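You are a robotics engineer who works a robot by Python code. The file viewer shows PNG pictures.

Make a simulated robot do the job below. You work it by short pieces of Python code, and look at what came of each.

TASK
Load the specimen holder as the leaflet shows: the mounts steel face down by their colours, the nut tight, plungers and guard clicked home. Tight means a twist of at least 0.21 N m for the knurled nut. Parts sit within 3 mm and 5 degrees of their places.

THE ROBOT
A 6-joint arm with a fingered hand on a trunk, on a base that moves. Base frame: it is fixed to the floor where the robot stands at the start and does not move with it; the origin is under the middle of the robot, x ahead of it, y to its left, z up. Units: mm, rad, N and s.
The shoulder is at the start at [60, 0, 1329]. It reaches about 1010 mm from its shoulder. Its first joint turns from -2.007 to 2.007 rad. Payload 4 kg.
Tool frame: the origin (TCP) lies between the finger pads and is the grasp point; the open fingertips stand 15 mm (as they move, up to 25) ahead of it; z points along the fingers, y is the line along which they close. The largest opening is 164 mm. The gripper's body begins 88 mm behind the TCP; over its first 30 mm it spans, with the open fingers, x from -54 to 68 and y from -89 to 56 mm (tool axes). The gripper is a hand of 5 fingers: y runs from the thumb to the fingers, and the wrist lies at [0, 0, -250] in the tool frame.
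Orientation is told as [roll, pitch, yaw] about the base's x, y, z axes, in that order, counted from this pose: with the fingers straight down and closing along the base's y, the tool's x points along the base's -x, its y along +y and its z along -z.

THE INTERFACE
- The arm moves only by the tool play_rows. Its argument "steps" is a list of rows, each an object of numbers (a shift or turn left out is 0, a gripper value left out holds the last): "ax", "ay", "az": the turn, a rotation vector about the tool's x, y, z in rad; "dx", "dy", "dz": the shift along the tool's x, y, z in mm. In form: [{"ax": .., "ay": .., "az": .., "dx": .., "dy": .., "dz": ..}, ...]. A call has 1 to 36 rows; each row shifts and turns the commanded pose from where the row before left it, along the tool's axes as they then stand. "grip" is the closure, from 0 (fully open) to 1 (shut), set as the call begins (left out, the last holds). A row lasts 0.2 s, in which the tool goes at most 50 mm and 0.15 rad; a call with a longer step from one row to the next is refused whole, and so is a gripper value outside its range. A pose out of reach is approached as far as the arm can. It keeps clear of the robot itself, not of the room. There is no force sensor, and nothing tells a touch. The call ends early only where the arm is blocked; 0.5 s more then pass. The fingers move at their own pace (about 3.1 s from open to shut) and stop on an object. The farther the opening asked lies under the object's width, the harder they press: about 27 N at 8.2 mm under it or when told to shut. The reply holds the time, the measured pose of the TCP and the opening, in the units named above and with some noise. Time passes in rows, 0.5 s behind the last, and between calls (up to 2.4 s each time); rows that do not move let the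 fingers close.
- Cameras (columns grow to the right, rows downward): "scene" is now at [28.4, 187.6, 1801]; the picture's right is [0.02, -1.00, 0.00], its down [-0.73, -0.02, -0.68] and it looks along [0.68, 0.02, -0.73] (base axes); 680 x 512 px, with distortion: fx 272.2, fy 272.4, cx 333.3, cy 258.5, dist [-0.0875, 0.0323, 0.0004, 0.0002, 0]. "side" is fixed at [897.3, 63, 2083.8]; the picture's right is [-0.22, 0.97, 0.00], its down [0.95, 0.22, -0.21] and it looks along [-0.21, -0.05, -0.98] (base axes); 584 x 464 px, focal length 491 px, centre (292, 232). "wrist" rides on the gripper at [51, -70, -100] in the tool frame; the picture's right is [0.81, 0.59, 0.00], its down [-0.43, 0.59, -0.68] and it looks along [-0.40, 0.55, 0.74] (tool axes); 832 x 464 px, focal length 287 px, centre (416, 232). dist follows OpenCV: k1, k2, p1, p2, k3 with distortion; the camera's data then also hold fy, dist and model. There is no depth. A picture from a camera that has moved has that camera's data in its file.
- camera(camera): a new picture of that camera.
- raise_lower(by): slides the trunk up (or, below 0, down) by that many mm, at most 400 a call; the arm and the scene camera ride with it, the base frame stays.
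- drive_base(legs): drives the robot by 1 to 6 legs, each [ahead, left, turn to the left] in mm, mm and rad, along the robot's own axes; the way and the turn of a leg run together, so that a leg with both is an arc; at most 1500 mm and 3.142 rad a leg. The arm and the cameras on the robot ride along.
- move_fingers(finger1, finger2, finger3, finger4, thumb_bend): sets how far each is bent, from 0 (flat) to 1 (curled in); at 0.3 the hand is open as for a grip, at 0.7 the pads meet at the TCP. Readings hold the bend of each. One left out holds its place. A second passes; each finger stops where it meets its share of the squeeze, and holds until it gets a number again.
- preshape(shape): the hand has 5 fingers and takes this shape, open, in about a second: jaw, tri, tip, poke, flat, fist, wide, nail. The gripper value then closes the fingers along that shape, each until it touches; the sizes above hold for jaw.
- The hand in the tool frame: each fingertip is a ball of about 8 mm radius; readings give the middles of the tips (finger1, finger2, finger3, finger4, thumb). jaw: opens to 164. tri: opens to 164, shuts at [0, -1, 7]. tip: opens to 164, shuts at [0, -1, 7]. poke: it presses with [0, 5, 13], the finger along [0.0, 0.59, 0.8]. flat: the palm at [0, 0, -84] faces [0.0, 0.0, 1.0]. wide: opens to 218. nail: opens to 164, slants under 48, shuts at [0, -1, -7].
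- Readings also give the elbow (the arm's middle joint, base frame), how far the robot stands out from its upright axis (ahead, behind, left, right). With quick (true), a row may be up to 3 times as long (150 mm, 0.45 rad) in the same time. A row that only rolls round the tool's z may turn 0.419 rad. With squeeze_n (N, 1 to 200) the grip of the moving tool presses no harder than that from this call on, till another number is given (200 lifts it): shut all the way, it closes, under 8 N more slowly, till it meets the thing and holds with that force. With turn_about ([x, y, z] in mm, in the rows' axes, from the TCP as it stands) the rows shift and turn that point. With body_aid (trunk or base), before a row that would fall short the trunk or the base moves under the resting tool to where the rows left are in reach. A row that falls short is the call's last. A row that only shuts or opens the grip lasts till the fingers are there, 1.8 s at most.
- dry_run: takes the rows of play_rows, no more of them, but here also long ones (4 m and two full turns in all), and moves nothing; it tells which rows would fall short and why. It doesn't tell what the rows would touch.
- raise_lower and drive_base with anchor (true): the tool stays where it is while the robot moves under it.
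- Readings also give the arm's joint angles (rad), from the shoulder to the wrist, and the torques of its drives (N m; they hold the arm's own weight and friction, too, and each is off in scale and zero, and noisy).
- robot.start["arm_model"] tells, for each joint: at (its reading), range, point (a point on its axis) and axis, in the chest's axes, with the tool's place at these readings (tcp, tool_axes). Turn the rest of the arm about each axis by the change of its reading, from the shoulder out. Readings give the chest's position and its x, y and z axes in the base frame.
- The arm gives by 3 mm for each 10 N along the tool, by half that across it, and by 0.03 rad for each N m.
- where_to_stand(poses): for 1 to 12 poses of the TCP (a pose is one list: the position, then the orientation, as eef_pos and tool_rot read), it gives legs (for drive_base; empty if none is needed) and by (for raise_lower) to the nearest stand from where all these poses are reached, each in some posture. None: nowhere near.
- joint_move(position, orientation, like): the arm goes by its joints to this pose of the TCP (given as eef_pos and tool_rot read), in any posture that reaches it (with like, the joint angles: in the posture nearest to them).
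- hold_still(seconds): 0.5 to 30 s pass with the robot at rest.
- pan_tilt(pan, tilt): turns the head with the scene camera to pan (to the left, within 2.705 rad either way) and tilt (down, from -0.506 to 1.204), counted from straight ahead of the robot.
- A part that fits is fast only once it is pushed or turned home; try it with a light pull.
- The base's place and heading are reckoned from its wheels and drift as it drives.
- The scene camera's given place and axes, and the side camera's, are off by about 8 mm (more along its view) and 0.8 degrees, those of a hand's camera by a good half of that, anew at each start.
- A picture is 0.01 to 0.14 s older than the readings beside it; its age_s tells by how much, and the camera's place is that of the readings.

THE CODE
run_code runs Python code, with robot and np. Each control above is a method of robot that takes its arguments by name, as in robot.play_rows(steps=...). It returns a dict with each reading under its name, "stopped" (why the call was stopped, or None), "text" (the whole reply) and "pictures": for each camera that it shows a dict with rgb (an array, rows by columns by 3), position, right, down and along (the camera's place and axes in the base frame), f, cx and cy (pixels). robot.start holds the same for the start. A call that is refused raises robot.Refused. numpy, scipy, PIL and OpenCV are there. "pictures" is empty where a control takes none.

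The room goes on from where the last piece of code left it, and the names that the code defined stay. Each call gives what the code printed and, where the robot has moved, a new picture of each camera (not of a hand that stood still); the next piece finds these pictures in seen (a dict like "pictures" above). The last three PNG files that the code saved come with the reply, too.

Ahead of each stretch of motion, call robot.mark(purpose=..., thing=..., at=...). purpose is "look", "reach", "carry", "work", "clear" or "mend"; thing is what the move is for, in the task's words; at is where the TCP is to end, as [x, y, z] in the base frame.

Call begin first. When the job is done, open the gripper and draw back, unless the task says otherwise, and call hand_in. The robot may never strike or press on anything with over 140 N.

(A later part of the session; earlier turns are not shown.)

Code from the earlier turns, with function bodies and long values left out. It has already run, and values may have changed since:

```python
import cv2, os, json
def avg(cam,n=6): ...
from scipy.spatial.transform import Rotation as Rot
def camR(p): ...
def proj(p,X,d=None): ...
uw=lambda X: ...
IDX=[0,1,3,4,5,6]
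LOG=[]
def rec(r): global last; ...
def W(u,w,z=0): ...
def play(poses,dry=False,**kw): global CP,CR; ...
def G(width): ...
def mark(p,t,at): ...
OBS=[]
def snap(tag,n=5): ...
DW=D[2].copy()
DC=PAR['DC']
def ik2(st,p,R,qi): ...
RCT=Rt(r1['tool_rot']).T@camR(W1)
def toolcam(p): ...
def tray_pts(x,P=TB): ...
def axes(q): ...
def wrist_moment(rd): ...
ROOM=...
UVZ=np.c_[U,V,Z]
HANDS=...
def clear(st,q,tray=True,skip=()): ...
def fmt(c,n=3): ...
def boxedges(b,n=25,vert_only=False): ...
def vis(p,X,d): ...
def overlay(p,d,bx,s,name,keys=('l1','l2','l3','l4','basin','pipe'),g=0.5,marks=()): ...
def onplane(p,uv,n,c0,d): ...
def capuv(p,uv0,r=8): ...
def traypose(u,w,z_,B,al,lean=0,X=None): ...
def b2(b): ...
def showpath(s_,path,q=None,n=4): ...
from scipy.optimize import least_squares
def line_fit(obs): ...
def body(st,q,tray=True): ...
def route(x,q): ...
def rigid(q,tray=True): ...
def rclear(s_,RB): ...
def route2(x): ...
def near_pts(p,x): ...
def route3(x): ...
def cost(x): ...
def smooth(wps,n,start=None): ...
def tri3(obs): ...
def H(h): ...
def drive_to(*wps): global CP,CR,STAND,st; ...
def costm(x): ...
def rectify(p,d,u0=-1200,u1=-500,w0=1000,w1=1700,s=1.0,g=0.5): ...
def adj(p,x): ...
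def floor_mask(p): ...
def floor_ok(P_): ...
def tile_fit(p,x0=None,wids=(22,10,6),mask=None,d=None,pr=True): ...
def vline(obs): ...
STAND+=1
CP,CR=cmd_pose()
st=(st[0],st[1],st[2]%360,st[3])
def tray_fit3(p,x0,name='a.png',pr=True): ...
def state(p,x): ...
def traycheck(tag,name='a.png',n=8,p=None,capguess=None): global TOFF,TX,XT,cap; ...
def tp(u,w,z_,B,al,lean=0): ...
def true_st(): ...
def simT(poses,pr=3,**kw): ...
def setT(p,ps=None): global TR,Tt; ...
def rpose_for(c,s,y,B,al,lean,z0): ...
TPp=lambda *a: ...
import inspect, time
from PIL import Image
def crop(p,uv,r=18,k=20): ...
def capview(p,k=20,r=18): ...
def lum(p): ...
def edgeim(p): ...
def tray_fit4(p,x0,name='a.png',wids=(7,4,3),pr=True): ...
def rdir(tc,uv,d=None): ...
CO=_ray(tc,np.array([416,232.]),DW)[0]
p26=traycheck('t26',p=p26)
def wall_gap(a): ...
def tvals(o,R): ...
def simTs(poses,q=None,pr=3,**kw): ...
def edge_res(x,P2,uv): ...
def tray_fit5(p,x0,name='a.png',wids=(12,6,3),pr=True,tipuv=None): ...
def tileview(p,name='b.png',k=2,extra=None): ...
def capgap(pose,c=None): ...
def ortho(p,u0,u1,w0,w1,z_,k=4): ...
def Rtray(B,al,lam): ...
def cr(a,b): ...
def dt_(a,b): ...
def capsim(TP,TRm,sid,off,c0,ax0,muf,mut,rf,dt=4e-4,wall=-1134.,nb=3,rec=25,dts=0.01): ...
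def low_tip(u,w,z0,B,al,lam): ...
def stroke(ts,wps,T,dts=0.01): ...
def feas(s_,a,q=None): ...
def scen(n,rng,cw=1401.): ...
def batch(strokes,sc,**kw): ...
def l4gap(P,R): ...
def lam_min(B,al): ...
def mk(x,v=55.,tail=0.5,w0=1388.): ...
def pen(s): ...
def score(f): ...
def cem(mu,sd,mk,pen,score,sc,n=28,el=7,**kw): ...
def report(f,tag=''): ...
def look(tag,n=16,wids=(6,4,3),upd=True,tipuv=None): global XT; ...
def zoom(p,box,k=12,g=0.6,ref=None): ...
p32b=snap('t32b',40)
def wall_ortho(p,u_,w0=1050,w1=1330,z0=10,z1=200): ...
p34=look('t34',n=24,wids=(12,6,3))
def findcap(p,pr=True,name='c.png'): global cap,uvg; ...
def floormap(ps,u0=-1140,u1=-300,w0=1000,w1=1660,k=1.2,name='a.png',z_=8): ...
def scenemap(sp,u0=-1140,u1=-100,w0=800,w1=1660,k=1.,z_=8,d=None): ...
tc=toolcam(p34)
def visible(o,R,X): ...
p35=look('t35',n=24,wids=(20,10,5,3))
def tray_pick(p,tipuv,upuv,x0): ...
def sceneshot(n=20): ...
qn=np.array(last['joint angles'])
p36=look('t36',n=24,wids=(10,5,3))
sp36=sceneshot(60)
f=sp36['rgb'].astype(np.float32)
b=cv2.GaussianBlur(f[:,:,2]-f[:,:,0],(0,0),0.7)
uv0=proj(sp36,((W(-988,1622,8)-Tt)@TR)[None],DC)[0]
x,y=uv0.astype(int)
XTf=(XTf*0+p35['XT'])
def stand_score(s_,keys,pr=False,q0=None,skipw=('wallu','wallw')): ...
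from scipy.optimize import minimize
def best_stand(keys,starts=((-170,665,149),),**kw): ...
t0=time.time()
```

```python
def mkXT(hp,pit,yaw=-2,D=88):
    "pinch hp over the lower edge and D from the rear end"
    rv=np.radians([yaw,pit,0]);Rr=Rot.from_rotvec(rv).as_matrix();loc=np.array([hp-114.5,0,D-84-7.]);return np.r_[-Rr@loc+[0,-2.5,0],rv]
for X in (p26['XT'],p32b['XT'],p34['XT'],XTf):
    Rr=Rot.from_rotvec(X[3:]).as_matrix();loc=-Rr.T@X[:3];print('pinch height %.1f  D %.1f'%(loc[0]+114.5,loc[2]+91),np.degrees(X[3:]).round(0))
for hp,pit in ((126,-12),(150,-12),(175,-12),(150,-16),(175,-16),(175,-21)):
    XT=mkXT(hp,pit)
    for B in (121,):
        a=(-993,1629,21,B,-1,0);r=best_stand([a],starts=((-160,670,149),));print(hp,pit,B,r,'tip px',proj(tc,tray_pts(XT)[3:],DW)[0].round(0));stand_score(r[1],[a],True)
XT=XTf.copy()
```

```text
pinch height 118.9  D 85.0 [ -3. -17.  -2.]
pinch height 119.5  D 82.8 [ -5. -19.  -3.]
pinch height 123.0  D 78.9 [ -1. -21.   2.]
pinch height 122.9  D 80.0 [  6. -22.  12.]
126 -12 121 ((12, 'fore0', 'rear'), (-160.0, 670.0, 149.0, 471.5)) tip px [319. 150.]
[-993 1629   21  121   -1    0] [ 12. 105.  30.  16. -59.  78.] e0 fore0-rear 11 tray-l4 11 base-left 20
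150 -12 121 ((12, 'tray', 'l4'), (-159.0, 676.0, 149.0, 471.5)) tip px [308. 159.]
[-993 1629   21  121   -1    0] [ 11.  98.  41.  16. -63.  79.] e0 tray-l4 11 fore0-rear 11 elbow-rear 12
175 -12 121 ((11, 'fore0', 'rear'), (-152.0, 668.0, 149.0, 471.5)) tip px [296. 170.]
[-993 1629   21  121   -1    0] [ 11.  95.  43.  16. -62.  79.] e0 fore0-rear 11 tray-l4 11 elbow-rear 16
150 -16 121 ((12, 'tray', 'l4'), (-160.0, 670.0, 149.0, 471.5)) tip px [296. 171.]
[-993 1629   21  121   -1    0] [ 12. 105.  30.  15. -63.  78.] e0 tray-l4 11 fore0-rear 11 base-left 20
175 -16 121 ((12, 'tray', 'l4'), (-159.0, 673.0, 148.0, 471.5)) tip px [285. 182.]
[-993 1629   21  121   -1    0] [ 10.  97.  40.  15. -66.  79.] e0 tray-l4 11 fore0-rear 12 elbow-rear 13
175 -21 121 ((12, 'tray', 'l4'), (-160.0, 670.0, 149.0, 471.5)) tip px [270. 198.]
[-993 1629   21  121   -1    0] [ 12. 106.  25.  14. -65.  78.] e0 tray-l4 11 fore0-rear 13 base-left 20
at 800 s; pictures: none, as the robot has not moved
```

```python
def simboth(poses,Xs,q=None,pr=4,**kw):
    global XT
    XTp=XT
    for X in Xs: XT=X;q1=simTs(poses,q,pr=pr,**kw)
    XT=XTp;return q1
XTn=p34['XT'].copy();XTn[3]=np.radians(-1.5);XT=XTn.copy()
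n1=smooth([tp(-945,1430,50,137,9,3)],10);q=simboth(n1,[XTn,XTf])
XT=mkXT(123,-3,-1.5,80);n2=smooth([tp(-945,1430,3,137,0,0)],8,start=n1[-1]);q2=simTs(n2[-1:],q)
XT=mkXT(155,0,-4,95);n3=[tp(-945,1430,3,137,0,0)];q3=simTs(n3,q2)
XT=XTf.copy()
```

```text
0 [-942. 1467.  120.] [ 22.  86.  59. -26. -76.  75.]  fore-l1 39 tray-l4 43 fore0-l1 57
4 [-941. 1453.   83.] [ 20.  83.  63. -16. -74.  84.]  tray-l4 55 fore-l1 61 fore0-l1 74
8 [-945. 1431.   51.] [ 18.  81.  68.  -7. -71.  94.]  tray-l4 57 fore-rear 59 tray-pipe 68
9 [-945. 1430.   50.] [ 18.  80.  68.  -7. -71.  94.]  tray-l4 56 fore-rear 58 tray-pipe 66
worst (39.376991162115544, 'fore', 'l1')
0 [-974. 1412.   87.] [ 22.  86.  59. -26. -76.  75.]  fore-l1 39 fore0-l1 57 wrist-l1 65
4 [-979. 1394.   68.] [ 20.  83.  63. -16. -74.  84.]  fore-l1 61 fore0-l1 74 tray-pipe 76
8 [-986. 1373.   54.] [ 18.  81.  68.  -7. -71.  94.]  tray-pipe 46 fore-rear 59 fore0-rear 71
9 [-987. 1372.   54.] [ 18.  80.  68.  -7. -71.  94.]  tray-pipe 45 fore-rear 58 fore0-rear 70
worst (39.376991162115544, 'fore', 'l1')
0 [-945. 1430.    3.] [ 18.  86.  67.  -8. -66.  94.]  hand-floor 13 wrist-rear 58 fore-rear 59
worst (13.75050591977218, 'hand', 'floor')
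0 [-945. 1430.    3.] [ 19.  81.  69. -12. -61.  96.]  hand-floor 45 fore-rear 67 tray-l4 74
worst (45.999989500019126, 'hand', 'floor')
at 800 s; pictures: none, as the robot has not moved
```

```python
mark('mend','tray',n1[-1][0])
play(n1)
p37=snap('t37',16)
for X0 in (XTn,(XTn+XTf)/2,XTf): x_=tray_fit5(p37,X0,wids=(20,10,5,3),name=None)
Image.fromarray(zoom(p37,(0,0,832,464),2,0.6)).save('a.png');print(last['fingertips'])
```

```text
t 802.3 cmd [-1180.33   759.5    222.66] err [ 0.23 -0.1   1.04] rot err mrad [-2.65 -1.88  0.38] w 6.2
t37 270 cam in cmd [  52.96  -69.78 -100.22] rot [-1.13 -5.7   1.11]
tray in hand [-30.9  -0.6   4.4] [  2.04 -19.2   -3.1 ] n [18 53 18  6] res 0.23 tip [-246.4   -2.3  281.6] [285.7 170.6]
tray in hand [-10.2  -1.9   8.1] [  2.82 -22.42   6.42] n [14 51 29 34] res 0.21 tip [-238.5  -35.9  272.2] [267.  154.3]
tray in hand [-11.3  -1.2   5.4] [  8.48 -24.9    8.91] n [17 17 11 20] res 0.5 tip [-246.3  -71.9  255.6] [234.6 143.3]
[[88.8, -28.4, 5.4], [2.7, 10.6, 5.6], [-8.9, 10.1, 6.7], [-100.1, -31.6, -0.3], [0.1, -6.5, 5.3]]
at 802 s; pictures: scene, wrist, side, a.png
```

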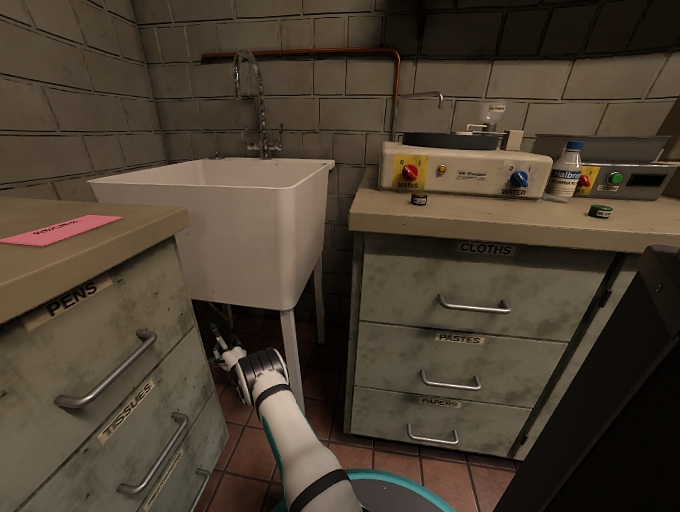

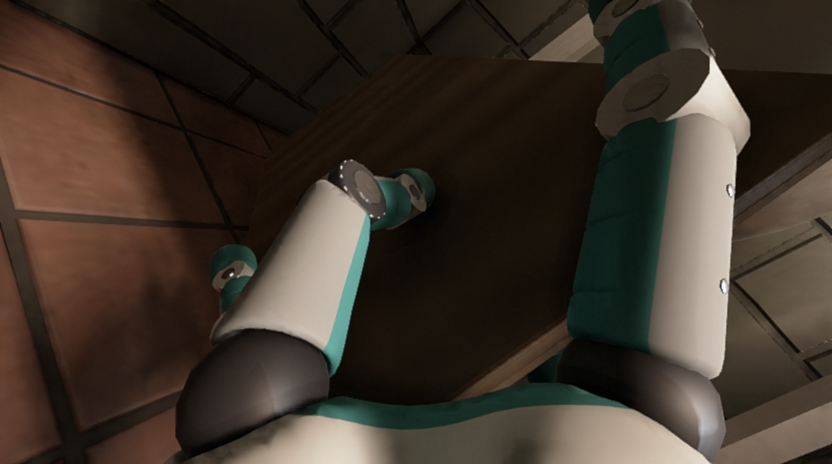

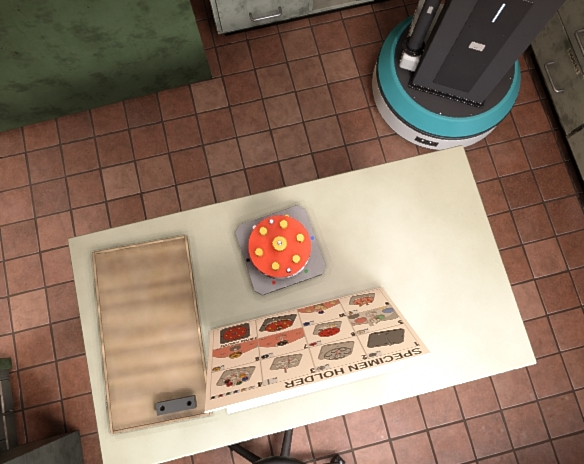

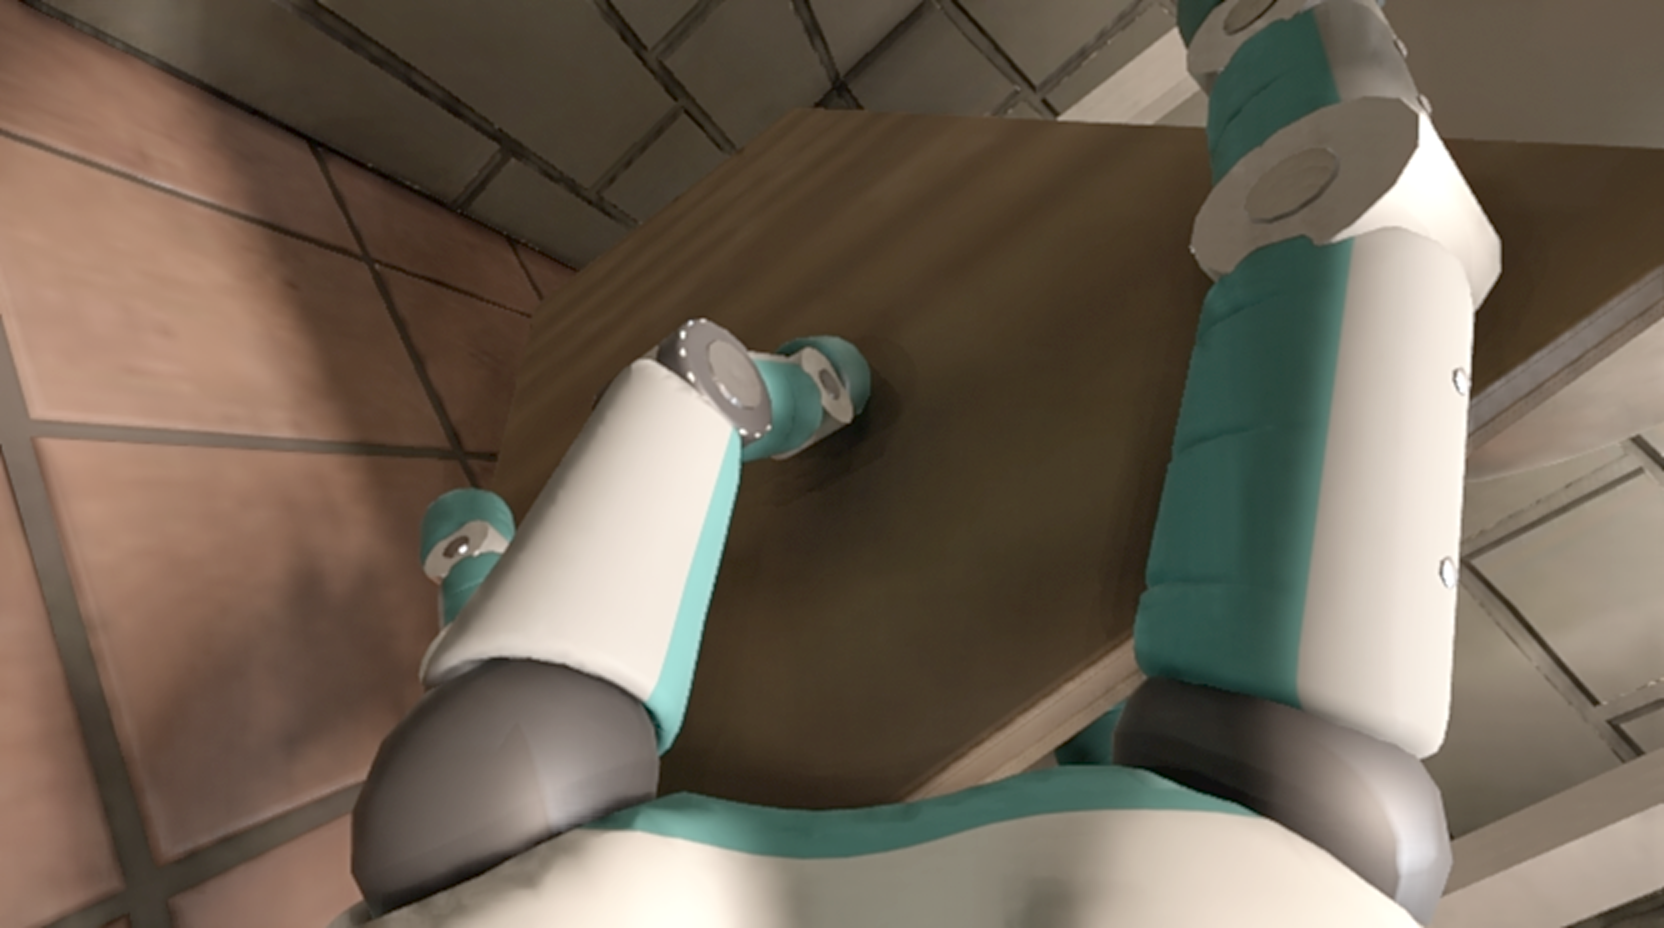

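```python
XT=tray_fit5(p37,tray_pick(p37,(267.5,156),(400,54.5),XTf),wids=(8,4,3));p37['XT']=XT.copy();x=tile_fit(p37);v=tvals(*state(p37,x));print(v.round(1))
setT(p37,[p35,p36,p37]);ts=true_st()
def pinch(X):
    loc=-Rot.from_rotvec(X[3:]).as_matrix().T@X[:3];return loc[0]+114.5,loc[2]+91
hp,D_p=pinch(XT);print(hp,D_p)
def XTrot(X,X2rot,f):
    "tray turned about the pinch from X toward the turn X2rot"
    loc=Rot.from_rotvec(X[3:]).as_matrix().T@X[:3];rv=X[3:]*(1-f)+np.radians(X2rot)*f;return np.r_[Rot.from_rotvec(rv).as_matrix()@loc,rv]
X37=XT.copy();FZ=3.0;tipu=(v[0],v[1]);Bf=v[3]
wp=[]
for f_,al,z_ in ((0,13,FZ+2),(0.5,6.5,FZ),(1,0,FZ-1)):
    XT=XTrot(X37,[0,-3,2],f_);wp.append(tp(*tipu,z_,Bf,al,v[5]*(1-f_)*0.5))
n2=smooth(wp,12);XT=X37.copy();q=simTs(n2[:4],skip=());XT=XTrot(X37,[0,-3,2],1);q=simTs(n2[-3:],q);XT=X37.copy()
print([uw(a).round(0) for a,b in n2])
```

```text
tray in hand [-8.3 -1.4  5.2] [  2.91 -22.49   6.56] n [ 3 52 29 34] res 0.32 tip [-236.8  -36.3  269. ] [266.6 154.5]
t37 tiles 22 shift uwz [ 3.9  4.9 -1.2] rot mrad [-1.9  1.6 -4.4] res 0.21
[-962.9 1396.6   48.8  142.2    9.9    7.5]
120.26593380277411 83.00525094672787
0 [-963. 1397.   46.] [ 18.  81.  67.  -7. -71.  94.]  fore-rear 56 tray-pipe 56 fore0-rear 70
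3 [-963. 1399.   13.] [ 17.  83.  64.  -8. -67.  92.]  fore-rear 54 fore0-rear 67 tray-pipe 72
worst (54.05649426382884, 'fore', 'rear')
0 [-965. 1401.   13.] [ 18.  86.  67. -13. -67.  94.]  hand-floor 16 wrist-floor 61 wrist-rear 65
2 [-963. 1397.    2.] [ 19.  87.  67. -13. -67.  94.]  hand-floor 8 wrist-floor 56 wrist-rear 65
worst (8.981309996685425, 'hand', 'floor')
[array([-711., 1211.,  221.]), array([-714., 1212.,  218.]), array([-719., 1213.,  211.]), array([-722., 1212.,  202.]), array([-722., 1210.,  191.]), array([-717., 1204.,  177.]), array([-710., 1197.,  163.]), array([-706., 1193.,  150.]), array([-703., 1189.,  139.]), array([-701., 1186.,  130.]), array([-699., 1184.,  125.]), array([-699., 1184.,  123.])]
at 802 s; pictures: a.png
```

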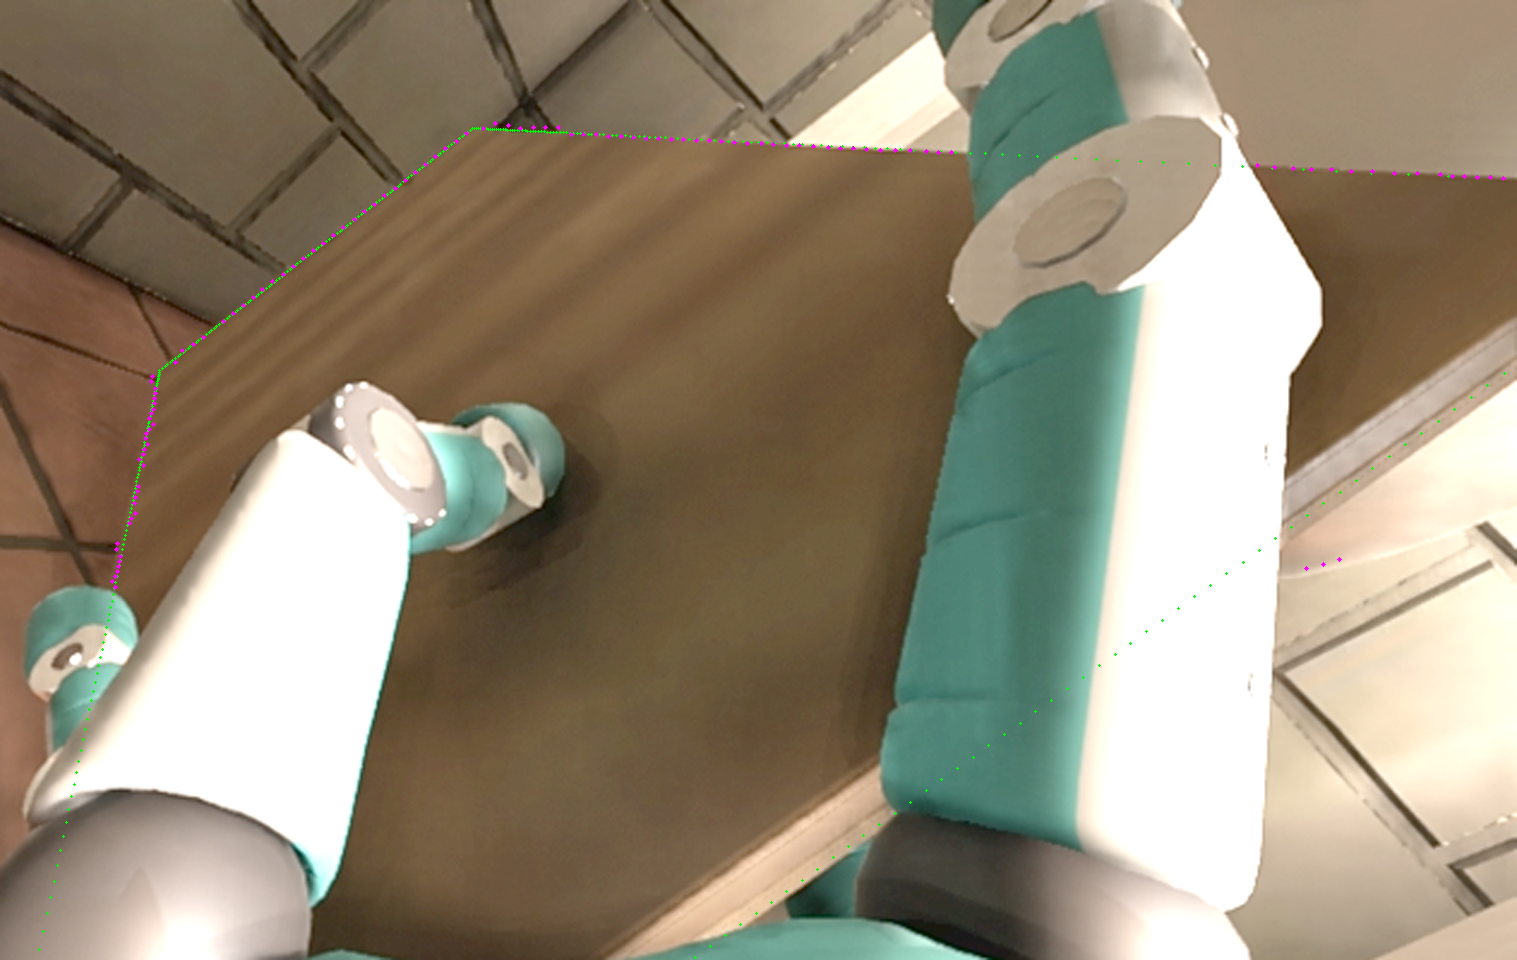

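```python
mark('mend','tray',n2[-1][0])
play(n2)
p38=snap('t38',16);print(last['fingertips'],wrist_moment(p38['read'])[1],np.round(last['joint torques'],1))
Image.fromarray(zoom(p38,(0,0,832,464),2,0.6)).save('a.png')
```

```text
t 805.9 cmd [-1158.41   740.23   122.59] err [1.61 0.67 0.51] rot err mrad [0.95 0.49 0.03] w 7.0
t38 271 cam in cmd [  51.41  -69.08 -103.09] rot [-2.03 -2.41 -1.37]
[[88.8, -28.4, 5.4], [6.8, 10.0, 7.1], [-4.0, 12.9, 5.9], [-100.1, -31.6, -0.3], [0.2, -6.6, 4.5]] 2.07 [  1.  -30.4   1.3  -9.2   0.4  -2.    0.1]
at 806 s; pictures: scene, wrist, side, a.png
```

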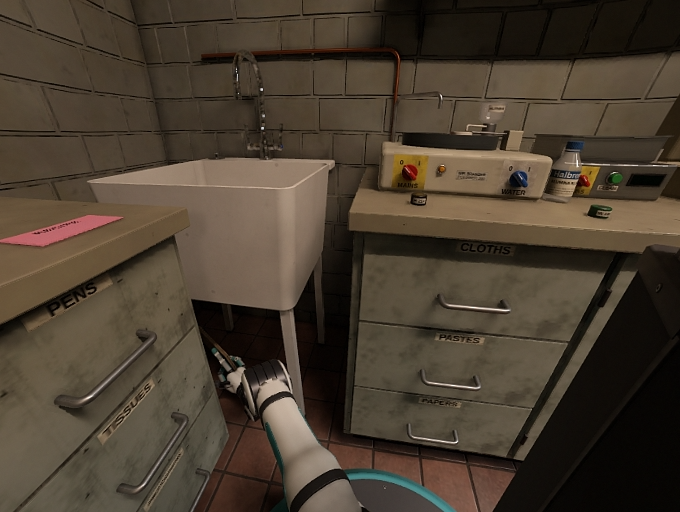

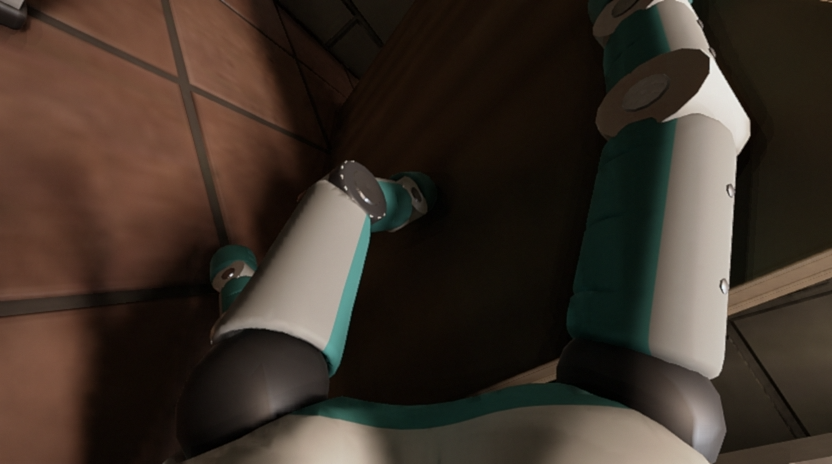

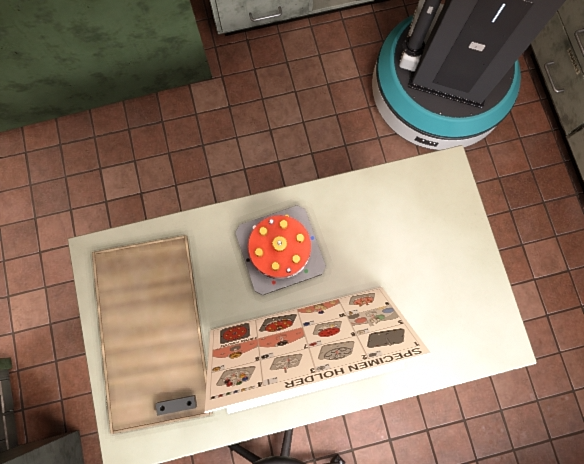

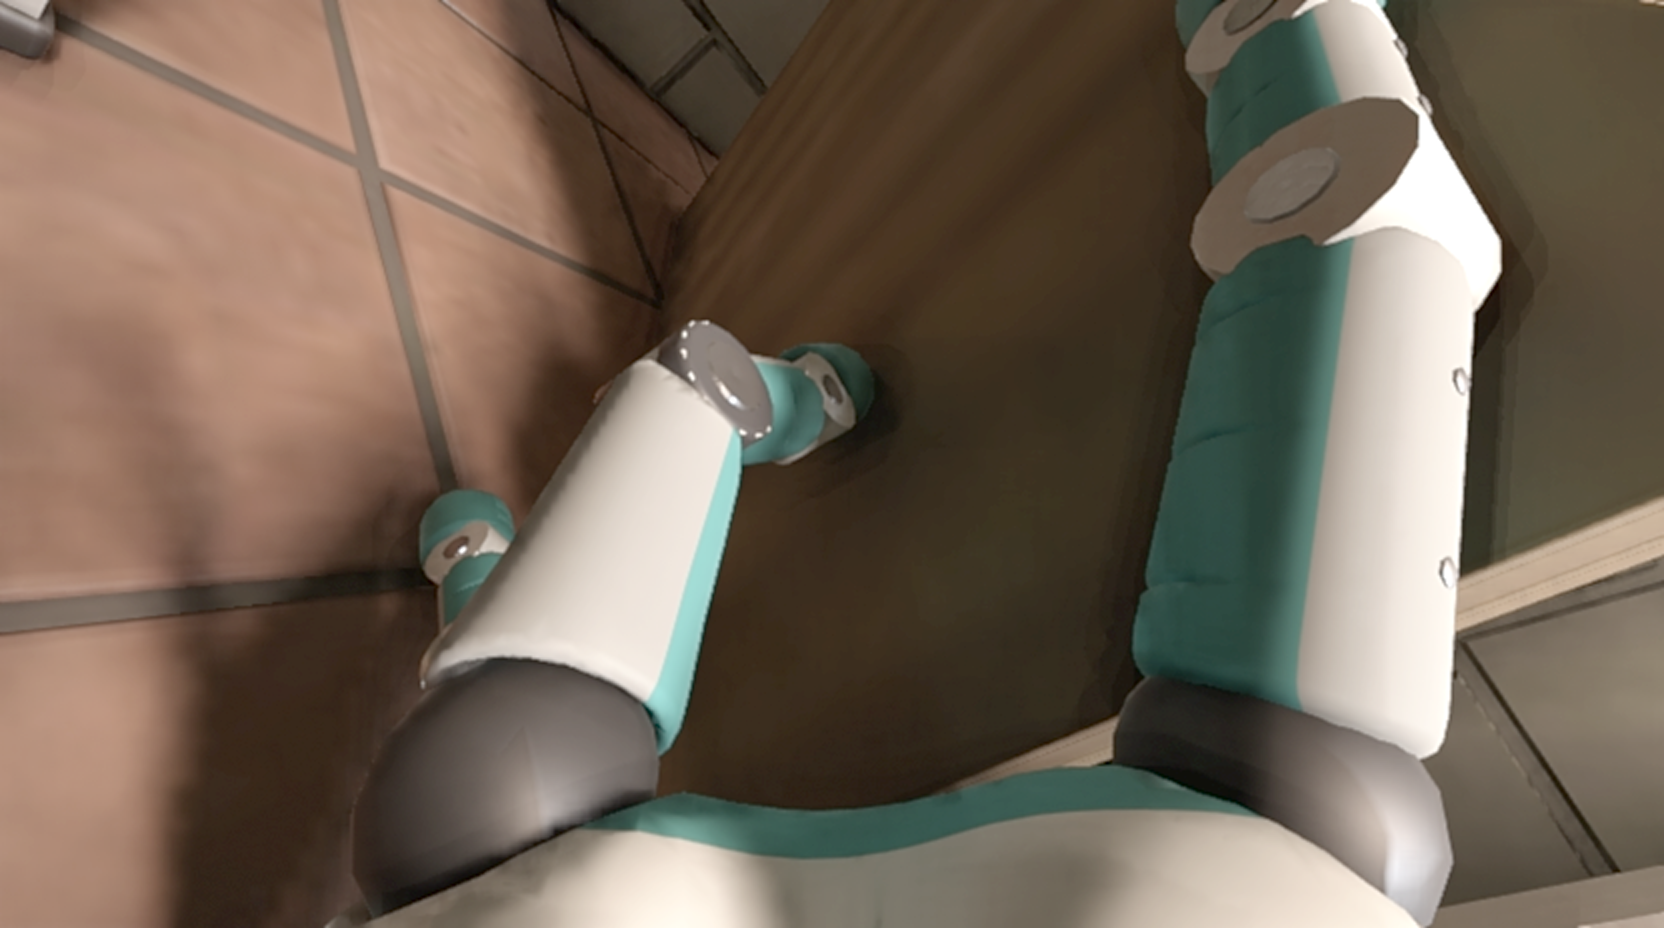

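```python
FW=1;X0=XTrot(X37,[0,-3,2],1);print(proj(tc,tray_pts(X0)[3:],DW))
XT=tray_fit5(p38,X0,wids=(16,8,4,3),tipuv=np.array([341.5,107.5]));p38['XT']=XT.copy();x=tile_fit(p38);v=tvals(*state(p38,x));print(v.round(1),pinch(XT))
o,R=state(p38,x);print(((o+tray_pts(XT)@R.T)@UVZ).round(0),uw(o).round(1))
```

```text
[[341.71 112.91]]
tray in hand [-10.5   2.9  13.5] [ 2.57 -1.6  -1.83] n [12  2 15 22] res 0.46 tip [-134.3   -7.8  342.9] [342.8 107.8]
t38 tiles 23 shift uwz [1.7 6.1 0.1] rot mrad [-2.   1.6 -2.2] res 0.27
[-971.9 1400.5    6.7  144.7   -1.3   -4. ] (np.float64(124.74974264599305), np.float64(77.37908424281842))
[[-632. 1160.   -3.]
 [-636. 1144.  225.]
 [-977. 1385.  235.]
 [-972. 1401.    7.]] [-693.7 1188.8  122.6]
at 806 s; pictures: a.png
```

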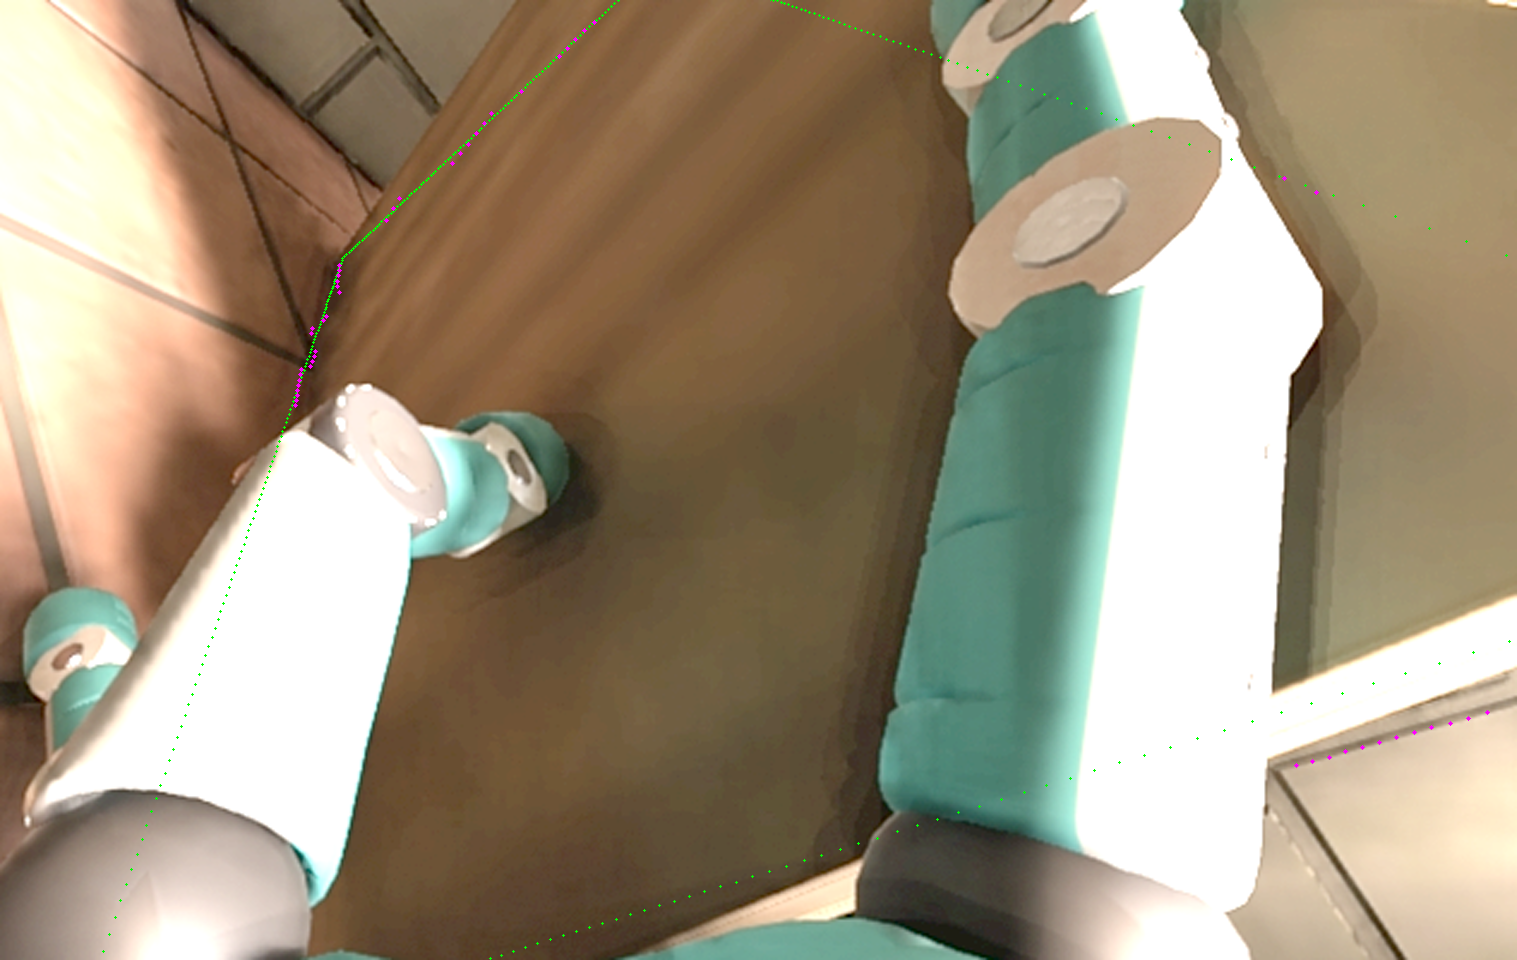

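```python
def tray_lines(p,x0,pts):
    "pts: (edge, x, y); edge 0 rear underside, 1 top, 2 far, 3 bottom"
    tc=toolcam(p);ty=p['read']['fingertips'][4][1]+5;ids=np.array([a[0] for a in pts]);RAY=np.array([rdir(tc,np.array(a[1:],float)) for a in pts]);RAY/=np.linalg.norm(RAY,axis=1)[:,None]
    def res(x):
        B=tray_pts(x)-CO;N=np.array([np.cross(B[i],B[(i+1)%4]) for i in range(4)]);N/=np.linalg.norm(N,axis=1)[:,None]
        return np.r_[(x[:3]-[x0[0],ty,x0[2]])/[8,1,8],(RAY*N[ids]).sum(1)*287/np.where(ids==0,3,1)]
    s=least_squares(res,x0,x_scale=[1,1,1,.01,.01,.01]);print(s.x[:3].round(1),np.degrees(s.x[3:]).round(1),s.fun.round(1));return s.x
XT=tray_lines(p38,X0,[(0,730,288.3),(0,832,248.8),(0,466.7,396.7),(0,558.3,358.3),(2,342.5,107),(2,416.7,0),(3,342.5,107),(3,323.8,168.8),(1,806,0),(1,832,3.3)])
p38['XT']=XT.copy();x=tile_fit(p38);v=tvals(*state(p38,x));print(v.round(1),pinch(XT))
o,R=state(p38,x);print(((o+tray_pts(XT)@R.T)@UVZ).round(0),uw(o).round(1))
tray_fit5(p38,XT,wids=(3,));
```

```text
[-11.5  -2.7   7.7] [  5.3  -2.6 -11.8] [-0.7 -1.1 -0.  -0.3 -0.1  0.4 -0.   0.1  0.6 -2.1  2.   0.1  0.1]
t38 tiles 23 shift uwz [1.7 6.1 0.1] rot mrad [-2.   1.6 -2.2] res 0.27
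[-965.5 1396.3   -0.8  147.1    0.3  -13.9] (np.float64(124.88902798666601), np.float64(82.50383392055059))
[[-615. 1170.    1.]
 [-646. 1124.  223.]
 [-996. 1351.  221.]
 [-965. 1396.   -1.]] [-693.7 1188.8  122.6]
tray in hand [-10.9  -1.7   7.9] [  5.85  -2.6  -12.19] n [10  0 25  4] res 0.1 tip [-140.9   -8.7  335. ] [338.2 111.9]
at 806 s; pictures: a.png
```

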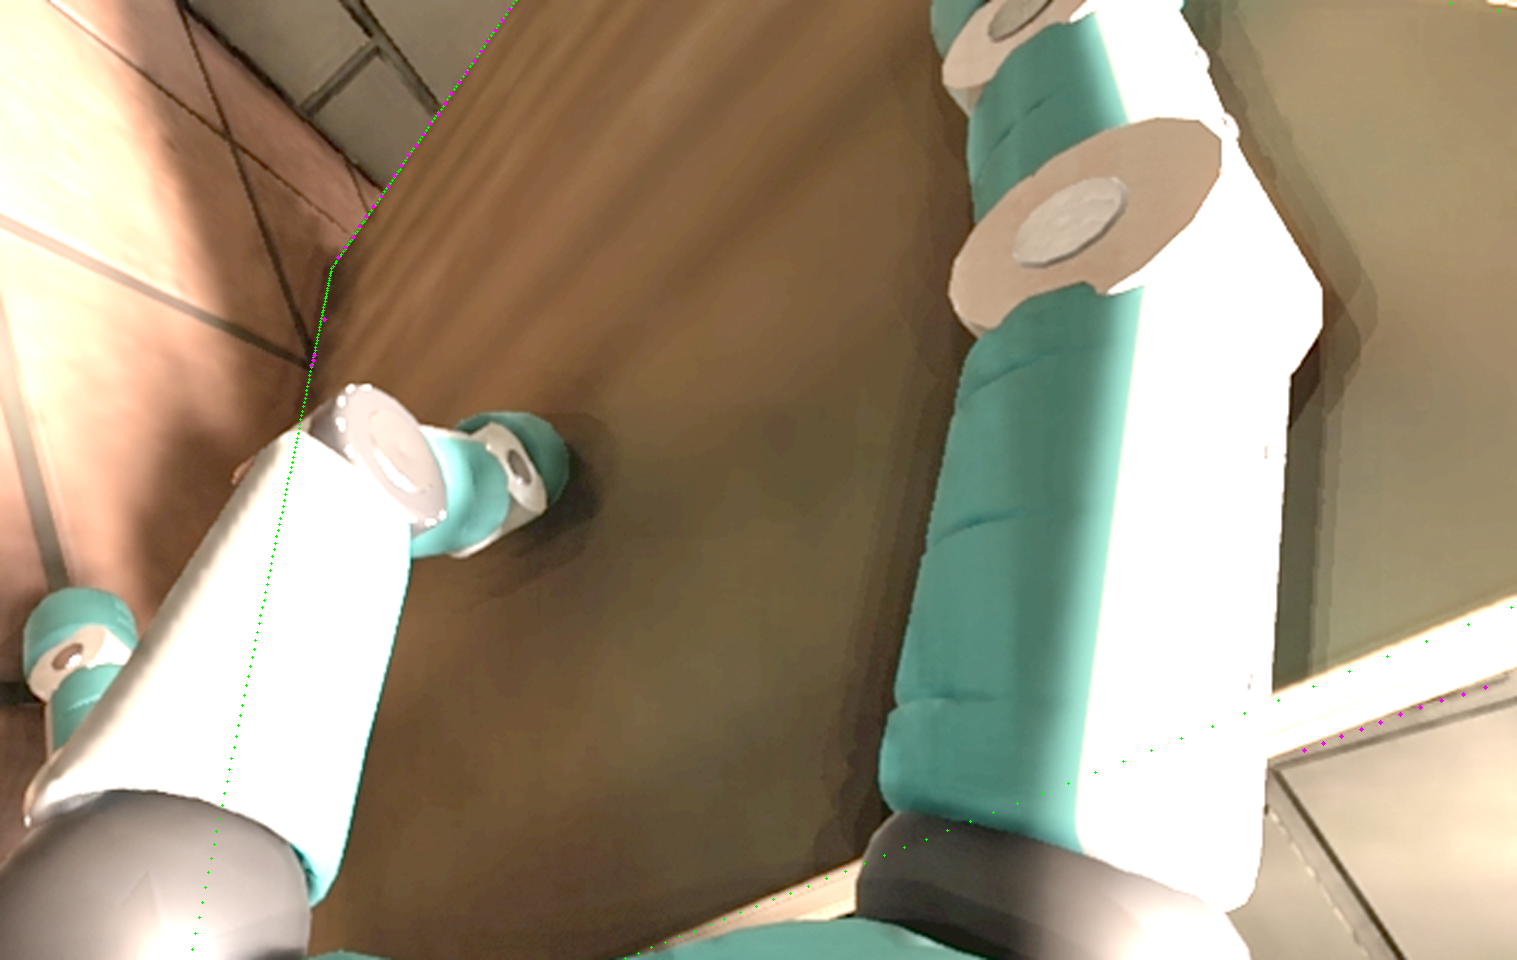

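```python
setT(p38,[p36,p37,p38]);Tt=state(p38,p38['tile'])[0]-TR@CP;ts=true_st();X38=XT.copy()
tipF=(-965.5,1396.3,-0.5,147.1,0,0)
XT=mkXT(125,-2,0,82.5);r1=smooth([tp(*tipF)],5);q=simTs(r1[-1:])
XT=mkXT(155,0,-3,97);r2=smooth([tp(*tipF)],5,start=r1[-1]);q=simTs(r2[-1:],q)
print(uw(CP).round(0),uw(r1[-1][0]).round(0),uw(r2[-1][0]).round(0))
mark('mend','tray',r2[-1][0])
play(r1)
p39=snap('t39',8)
Image.fromarray(zoom(p39,(0,0,832,464),2,0.6)).save('b.png')
XT=tray_fit5(p39,mkXT(125,-2,0,82.5),wids=(20,10,5,3));p39['XT']=XT.copy();x=tile_fit(p39);print(tvals(*state(p39,x)).round(1),pinch(XT),wrist_moment(p39['read'])[1])
```

```text
0 [-966. 1396.   -1.] [ 23.  87.  64. -24. -65. 102.]  hand-floor 12 fore-l1 32 wrist-l1 37
worst (12.316610819670402, 'hand', 'floor')
0 [-966. 1396.   -1.] [ 24.  83.  65. -29. -61. 105.]  fore-l1 26 hand-floor 42 wrist-l1 42
worst (26.13676268966664, 'fore', 'l1')
[-699. 1184.  123.] [-683. 1208.  124.] [-695. 1216.  155.]
t 807.4 cmd [-1154.94   769.09   124.33] err [-1.96  0.21  0.97] rot err mrad [-0.11 -1.7  -5.9 ] w 6.8
Traceback (most recent call last):
  File "code492", line 9, in <module>
    p39=snap('t39',8)
  File "code13", line 8, in snap
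    print(tag,len(OBS)-1,'cam in cmd',CR.T@(p['position']-CP),'rot',Rot.from_matrix(CR.T@camR(p)@(Rt(r1['tool_rot']).T@camR(W1)).T).as_rotvec()*1000)
                                                                                                     ~~^^^^^^^^^^^^
TypeError: list indices must be integers or slices, not str
at 807 s; pictures: scene, wrist, side
```

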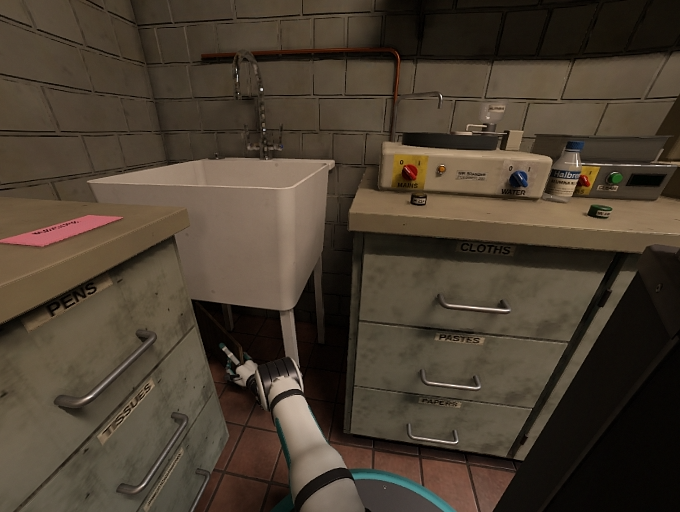

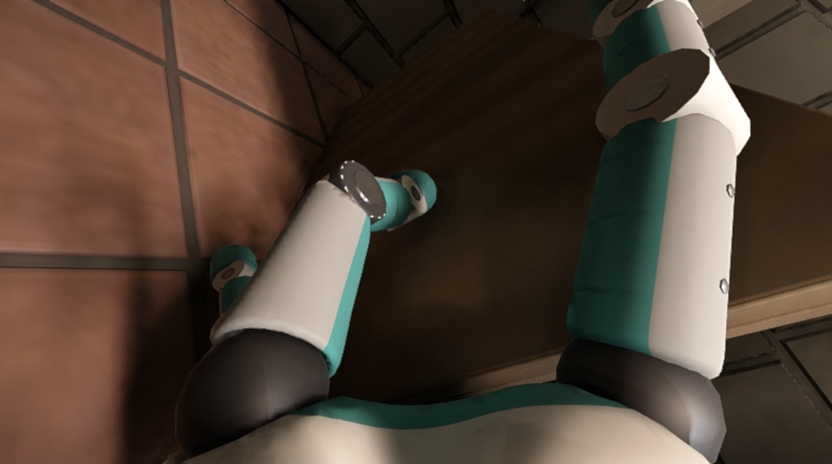

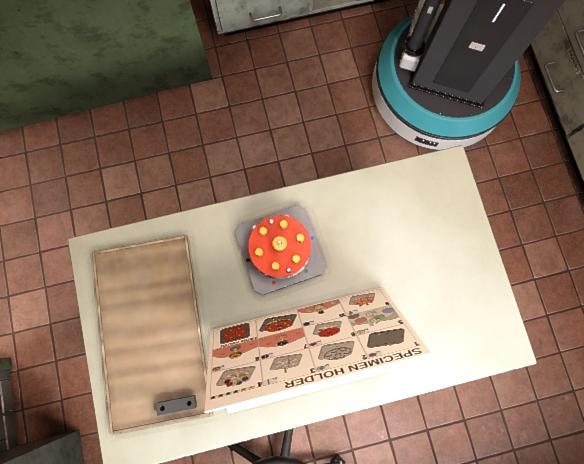

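```python
rg1,rg2=r1,r2
import types,builtins,dis
def gl(fn,seen_):
    if fn in seen_: return
    seen_[fn]=set()
    def walk(co):
        for i in dis.get_instructions(co):
            if i.opname=='LOAD_GLOBAL': seen_[fn].add(i.argval)
        for c in co.co_consts:
            if isinstance(c,types.CodeType): walk(c)
    walk(fn.__code__)
    for n in list(seen_[fn]):
        g=globals().get(n)
        if isinstance(g,types.FunctionType) and g.__globals__ is globals(): gl(g,seen_)
S0={}
for n in 'W uw RY G plan smooth play still snap avg show bright overlay proj onz tri3 adj tile_fit state setT tp simT clear rigid rclear ik2 joints drive_to cmd_pose rpy wrist_moment flow mark rpose fit_cap hand_mask upright'.split():
    if isinstance(globals().get(n),types.FunctionType): gl(globals()[n],S0)
    else: print('missing',n)
used={}
for fn,ns in S0.items():
    for n in ns:
        if not hasattr(builtins,n): used.setdefault(n,[]).append(fn.__name__)
print({n:(v[:3] if not isinstance(globals().get(n),types.FunctionType) else globals()[n].__code__.co_filename) for n,v in used.items()})
```

```text
at 807 s; pictures: none, as the robot has not moved
```

```python
def snap(tag,n=5):
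    p=avg('wrist',n);p['tag']=tag;p['read']=dict(LOG[-1]);p['CP']=CP.copy();p['CR']=CR.copy();p['stand']=STAND;OBS.append(p)
    print(tag,len(OBS)-1,'cam in cmd',CR.T@(p['position']-CP),'rot',Rot.from_matrix(CR.T@camR(p)@RCT.T).as_rotvec()*1000)
    return p
p39=OBS[-1]
XT=tray_fit5(p39,mkXT(125,-2,0,82.5),wids=(20,10,5,3));p39['XT']=XT.copy();x=tile_fit(p39);v=tvals(*state(p39,x));print(v.round(1),pinch(XT),wrist_moment(p39['read'])[1])
o,R=state(p39,x);print(((o+tray_pts(XT)@R.T)@UVZ).round(0),uw(o).round(1))
```

```text
tray in hand [-8.  -1.9  8.8] [-0.89 -2.44  4.19] n [12 23 32 30] res 0.27 tip [-136.2   -5.7  336.6] [342.2 111.2]
t39 tiles 22 shift uwz [ 3.2  5.  -0. ] rot mrad [-0.8  2.2 -3.9] res 0.29
[-968.2 1394.7   -0.3  146.1    0.6    4.2] (np.float64(122.26786609484844), np.float64(81.92401805017379)) 1.86
[[-622. 1162.    4.]
 [-615. 1177.  233.]
 [-961. 1410.  228.]
 [-968. 1395.   -0.]] [-679.6 1213.3  125.1]
at 807 s; pictures: a.png
```

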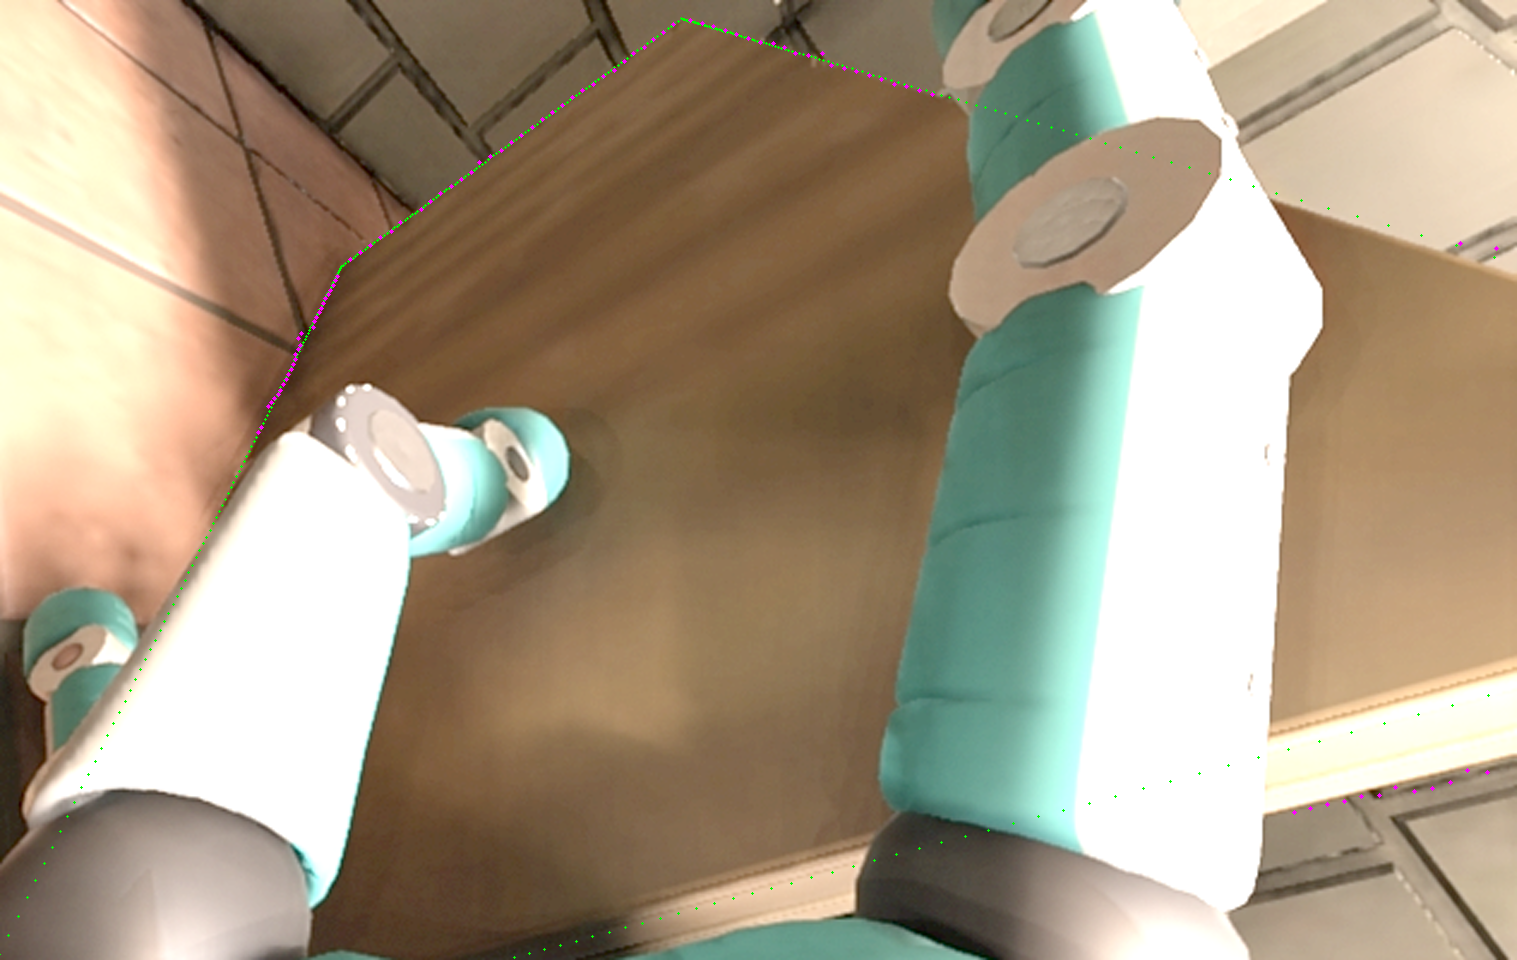

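```python
Tt=state(p39,p39['tile'])[0]-TR@CP
tipF=(-968.2,1394.7,-0.5,146.1,0,0)
XT=mkXT(155,0,-3,99);rg2=smooth([tp(*tipF)],5);q=simTs(rg2[-1:])
mark('mend','tray',rg2[-1][0])
play([(CP,CR)]*2+rg2,grip=G(15))
print(last['fingertips'])
p40=snap('t40',8);XT=tray_fit5(p40,XT,wids=(20,10,5,3));p40['XT']=XT.copy();x=tile_fit(p40);v=tvals(*state(p40,x));print(v.round(1),pinch(XT),wrist_moment(p40['read'])[1])
```

```text
0 [-968. 1395.   -1.] [ 23.  83.  66. -27. -61. 104.]  fore-l1 37 hand-floor 42 wrist-l1 52
worst (37.682709086056676, 'fore', 'l1')
t 810.1 cmd [-1171.43   763.37   153.79] err [1.53 0.63 0.81] rot err mrad [ 2.71  4.69 -6.76] w 15.1
[[88.8, -28.4, 5.4], [6.0, 15.1, 5.9], [-9.1, 14.3, 8.1], [-100.1, -31.6, -0.3], [0.0, -11.0, 3.4]]
t40 273 cam in cmd [  52.55  -71.18 -100.82] rot [-7.92  1.8  -0.91]
tray in hand [-39.1  -1.8   3. ] [-2.22 -0.32 -0.09] n [10 42 31 22] res 0.2 tip [-155.4   11.   335.1] [341.2 128. ]
t40 tiles 25 shift uwz [ 3.   6.2 -2.8] rot mrad [-0.8  2.  -2.3] res 0.27
[-977.7 1399.4   -0.4  146.6   -0.1   -0.2] (np.float64(153.58576326710252), np.float64(87.8531675501089)) 1.44
at 810 s; pictures: scene, wrist, side, a.png
```

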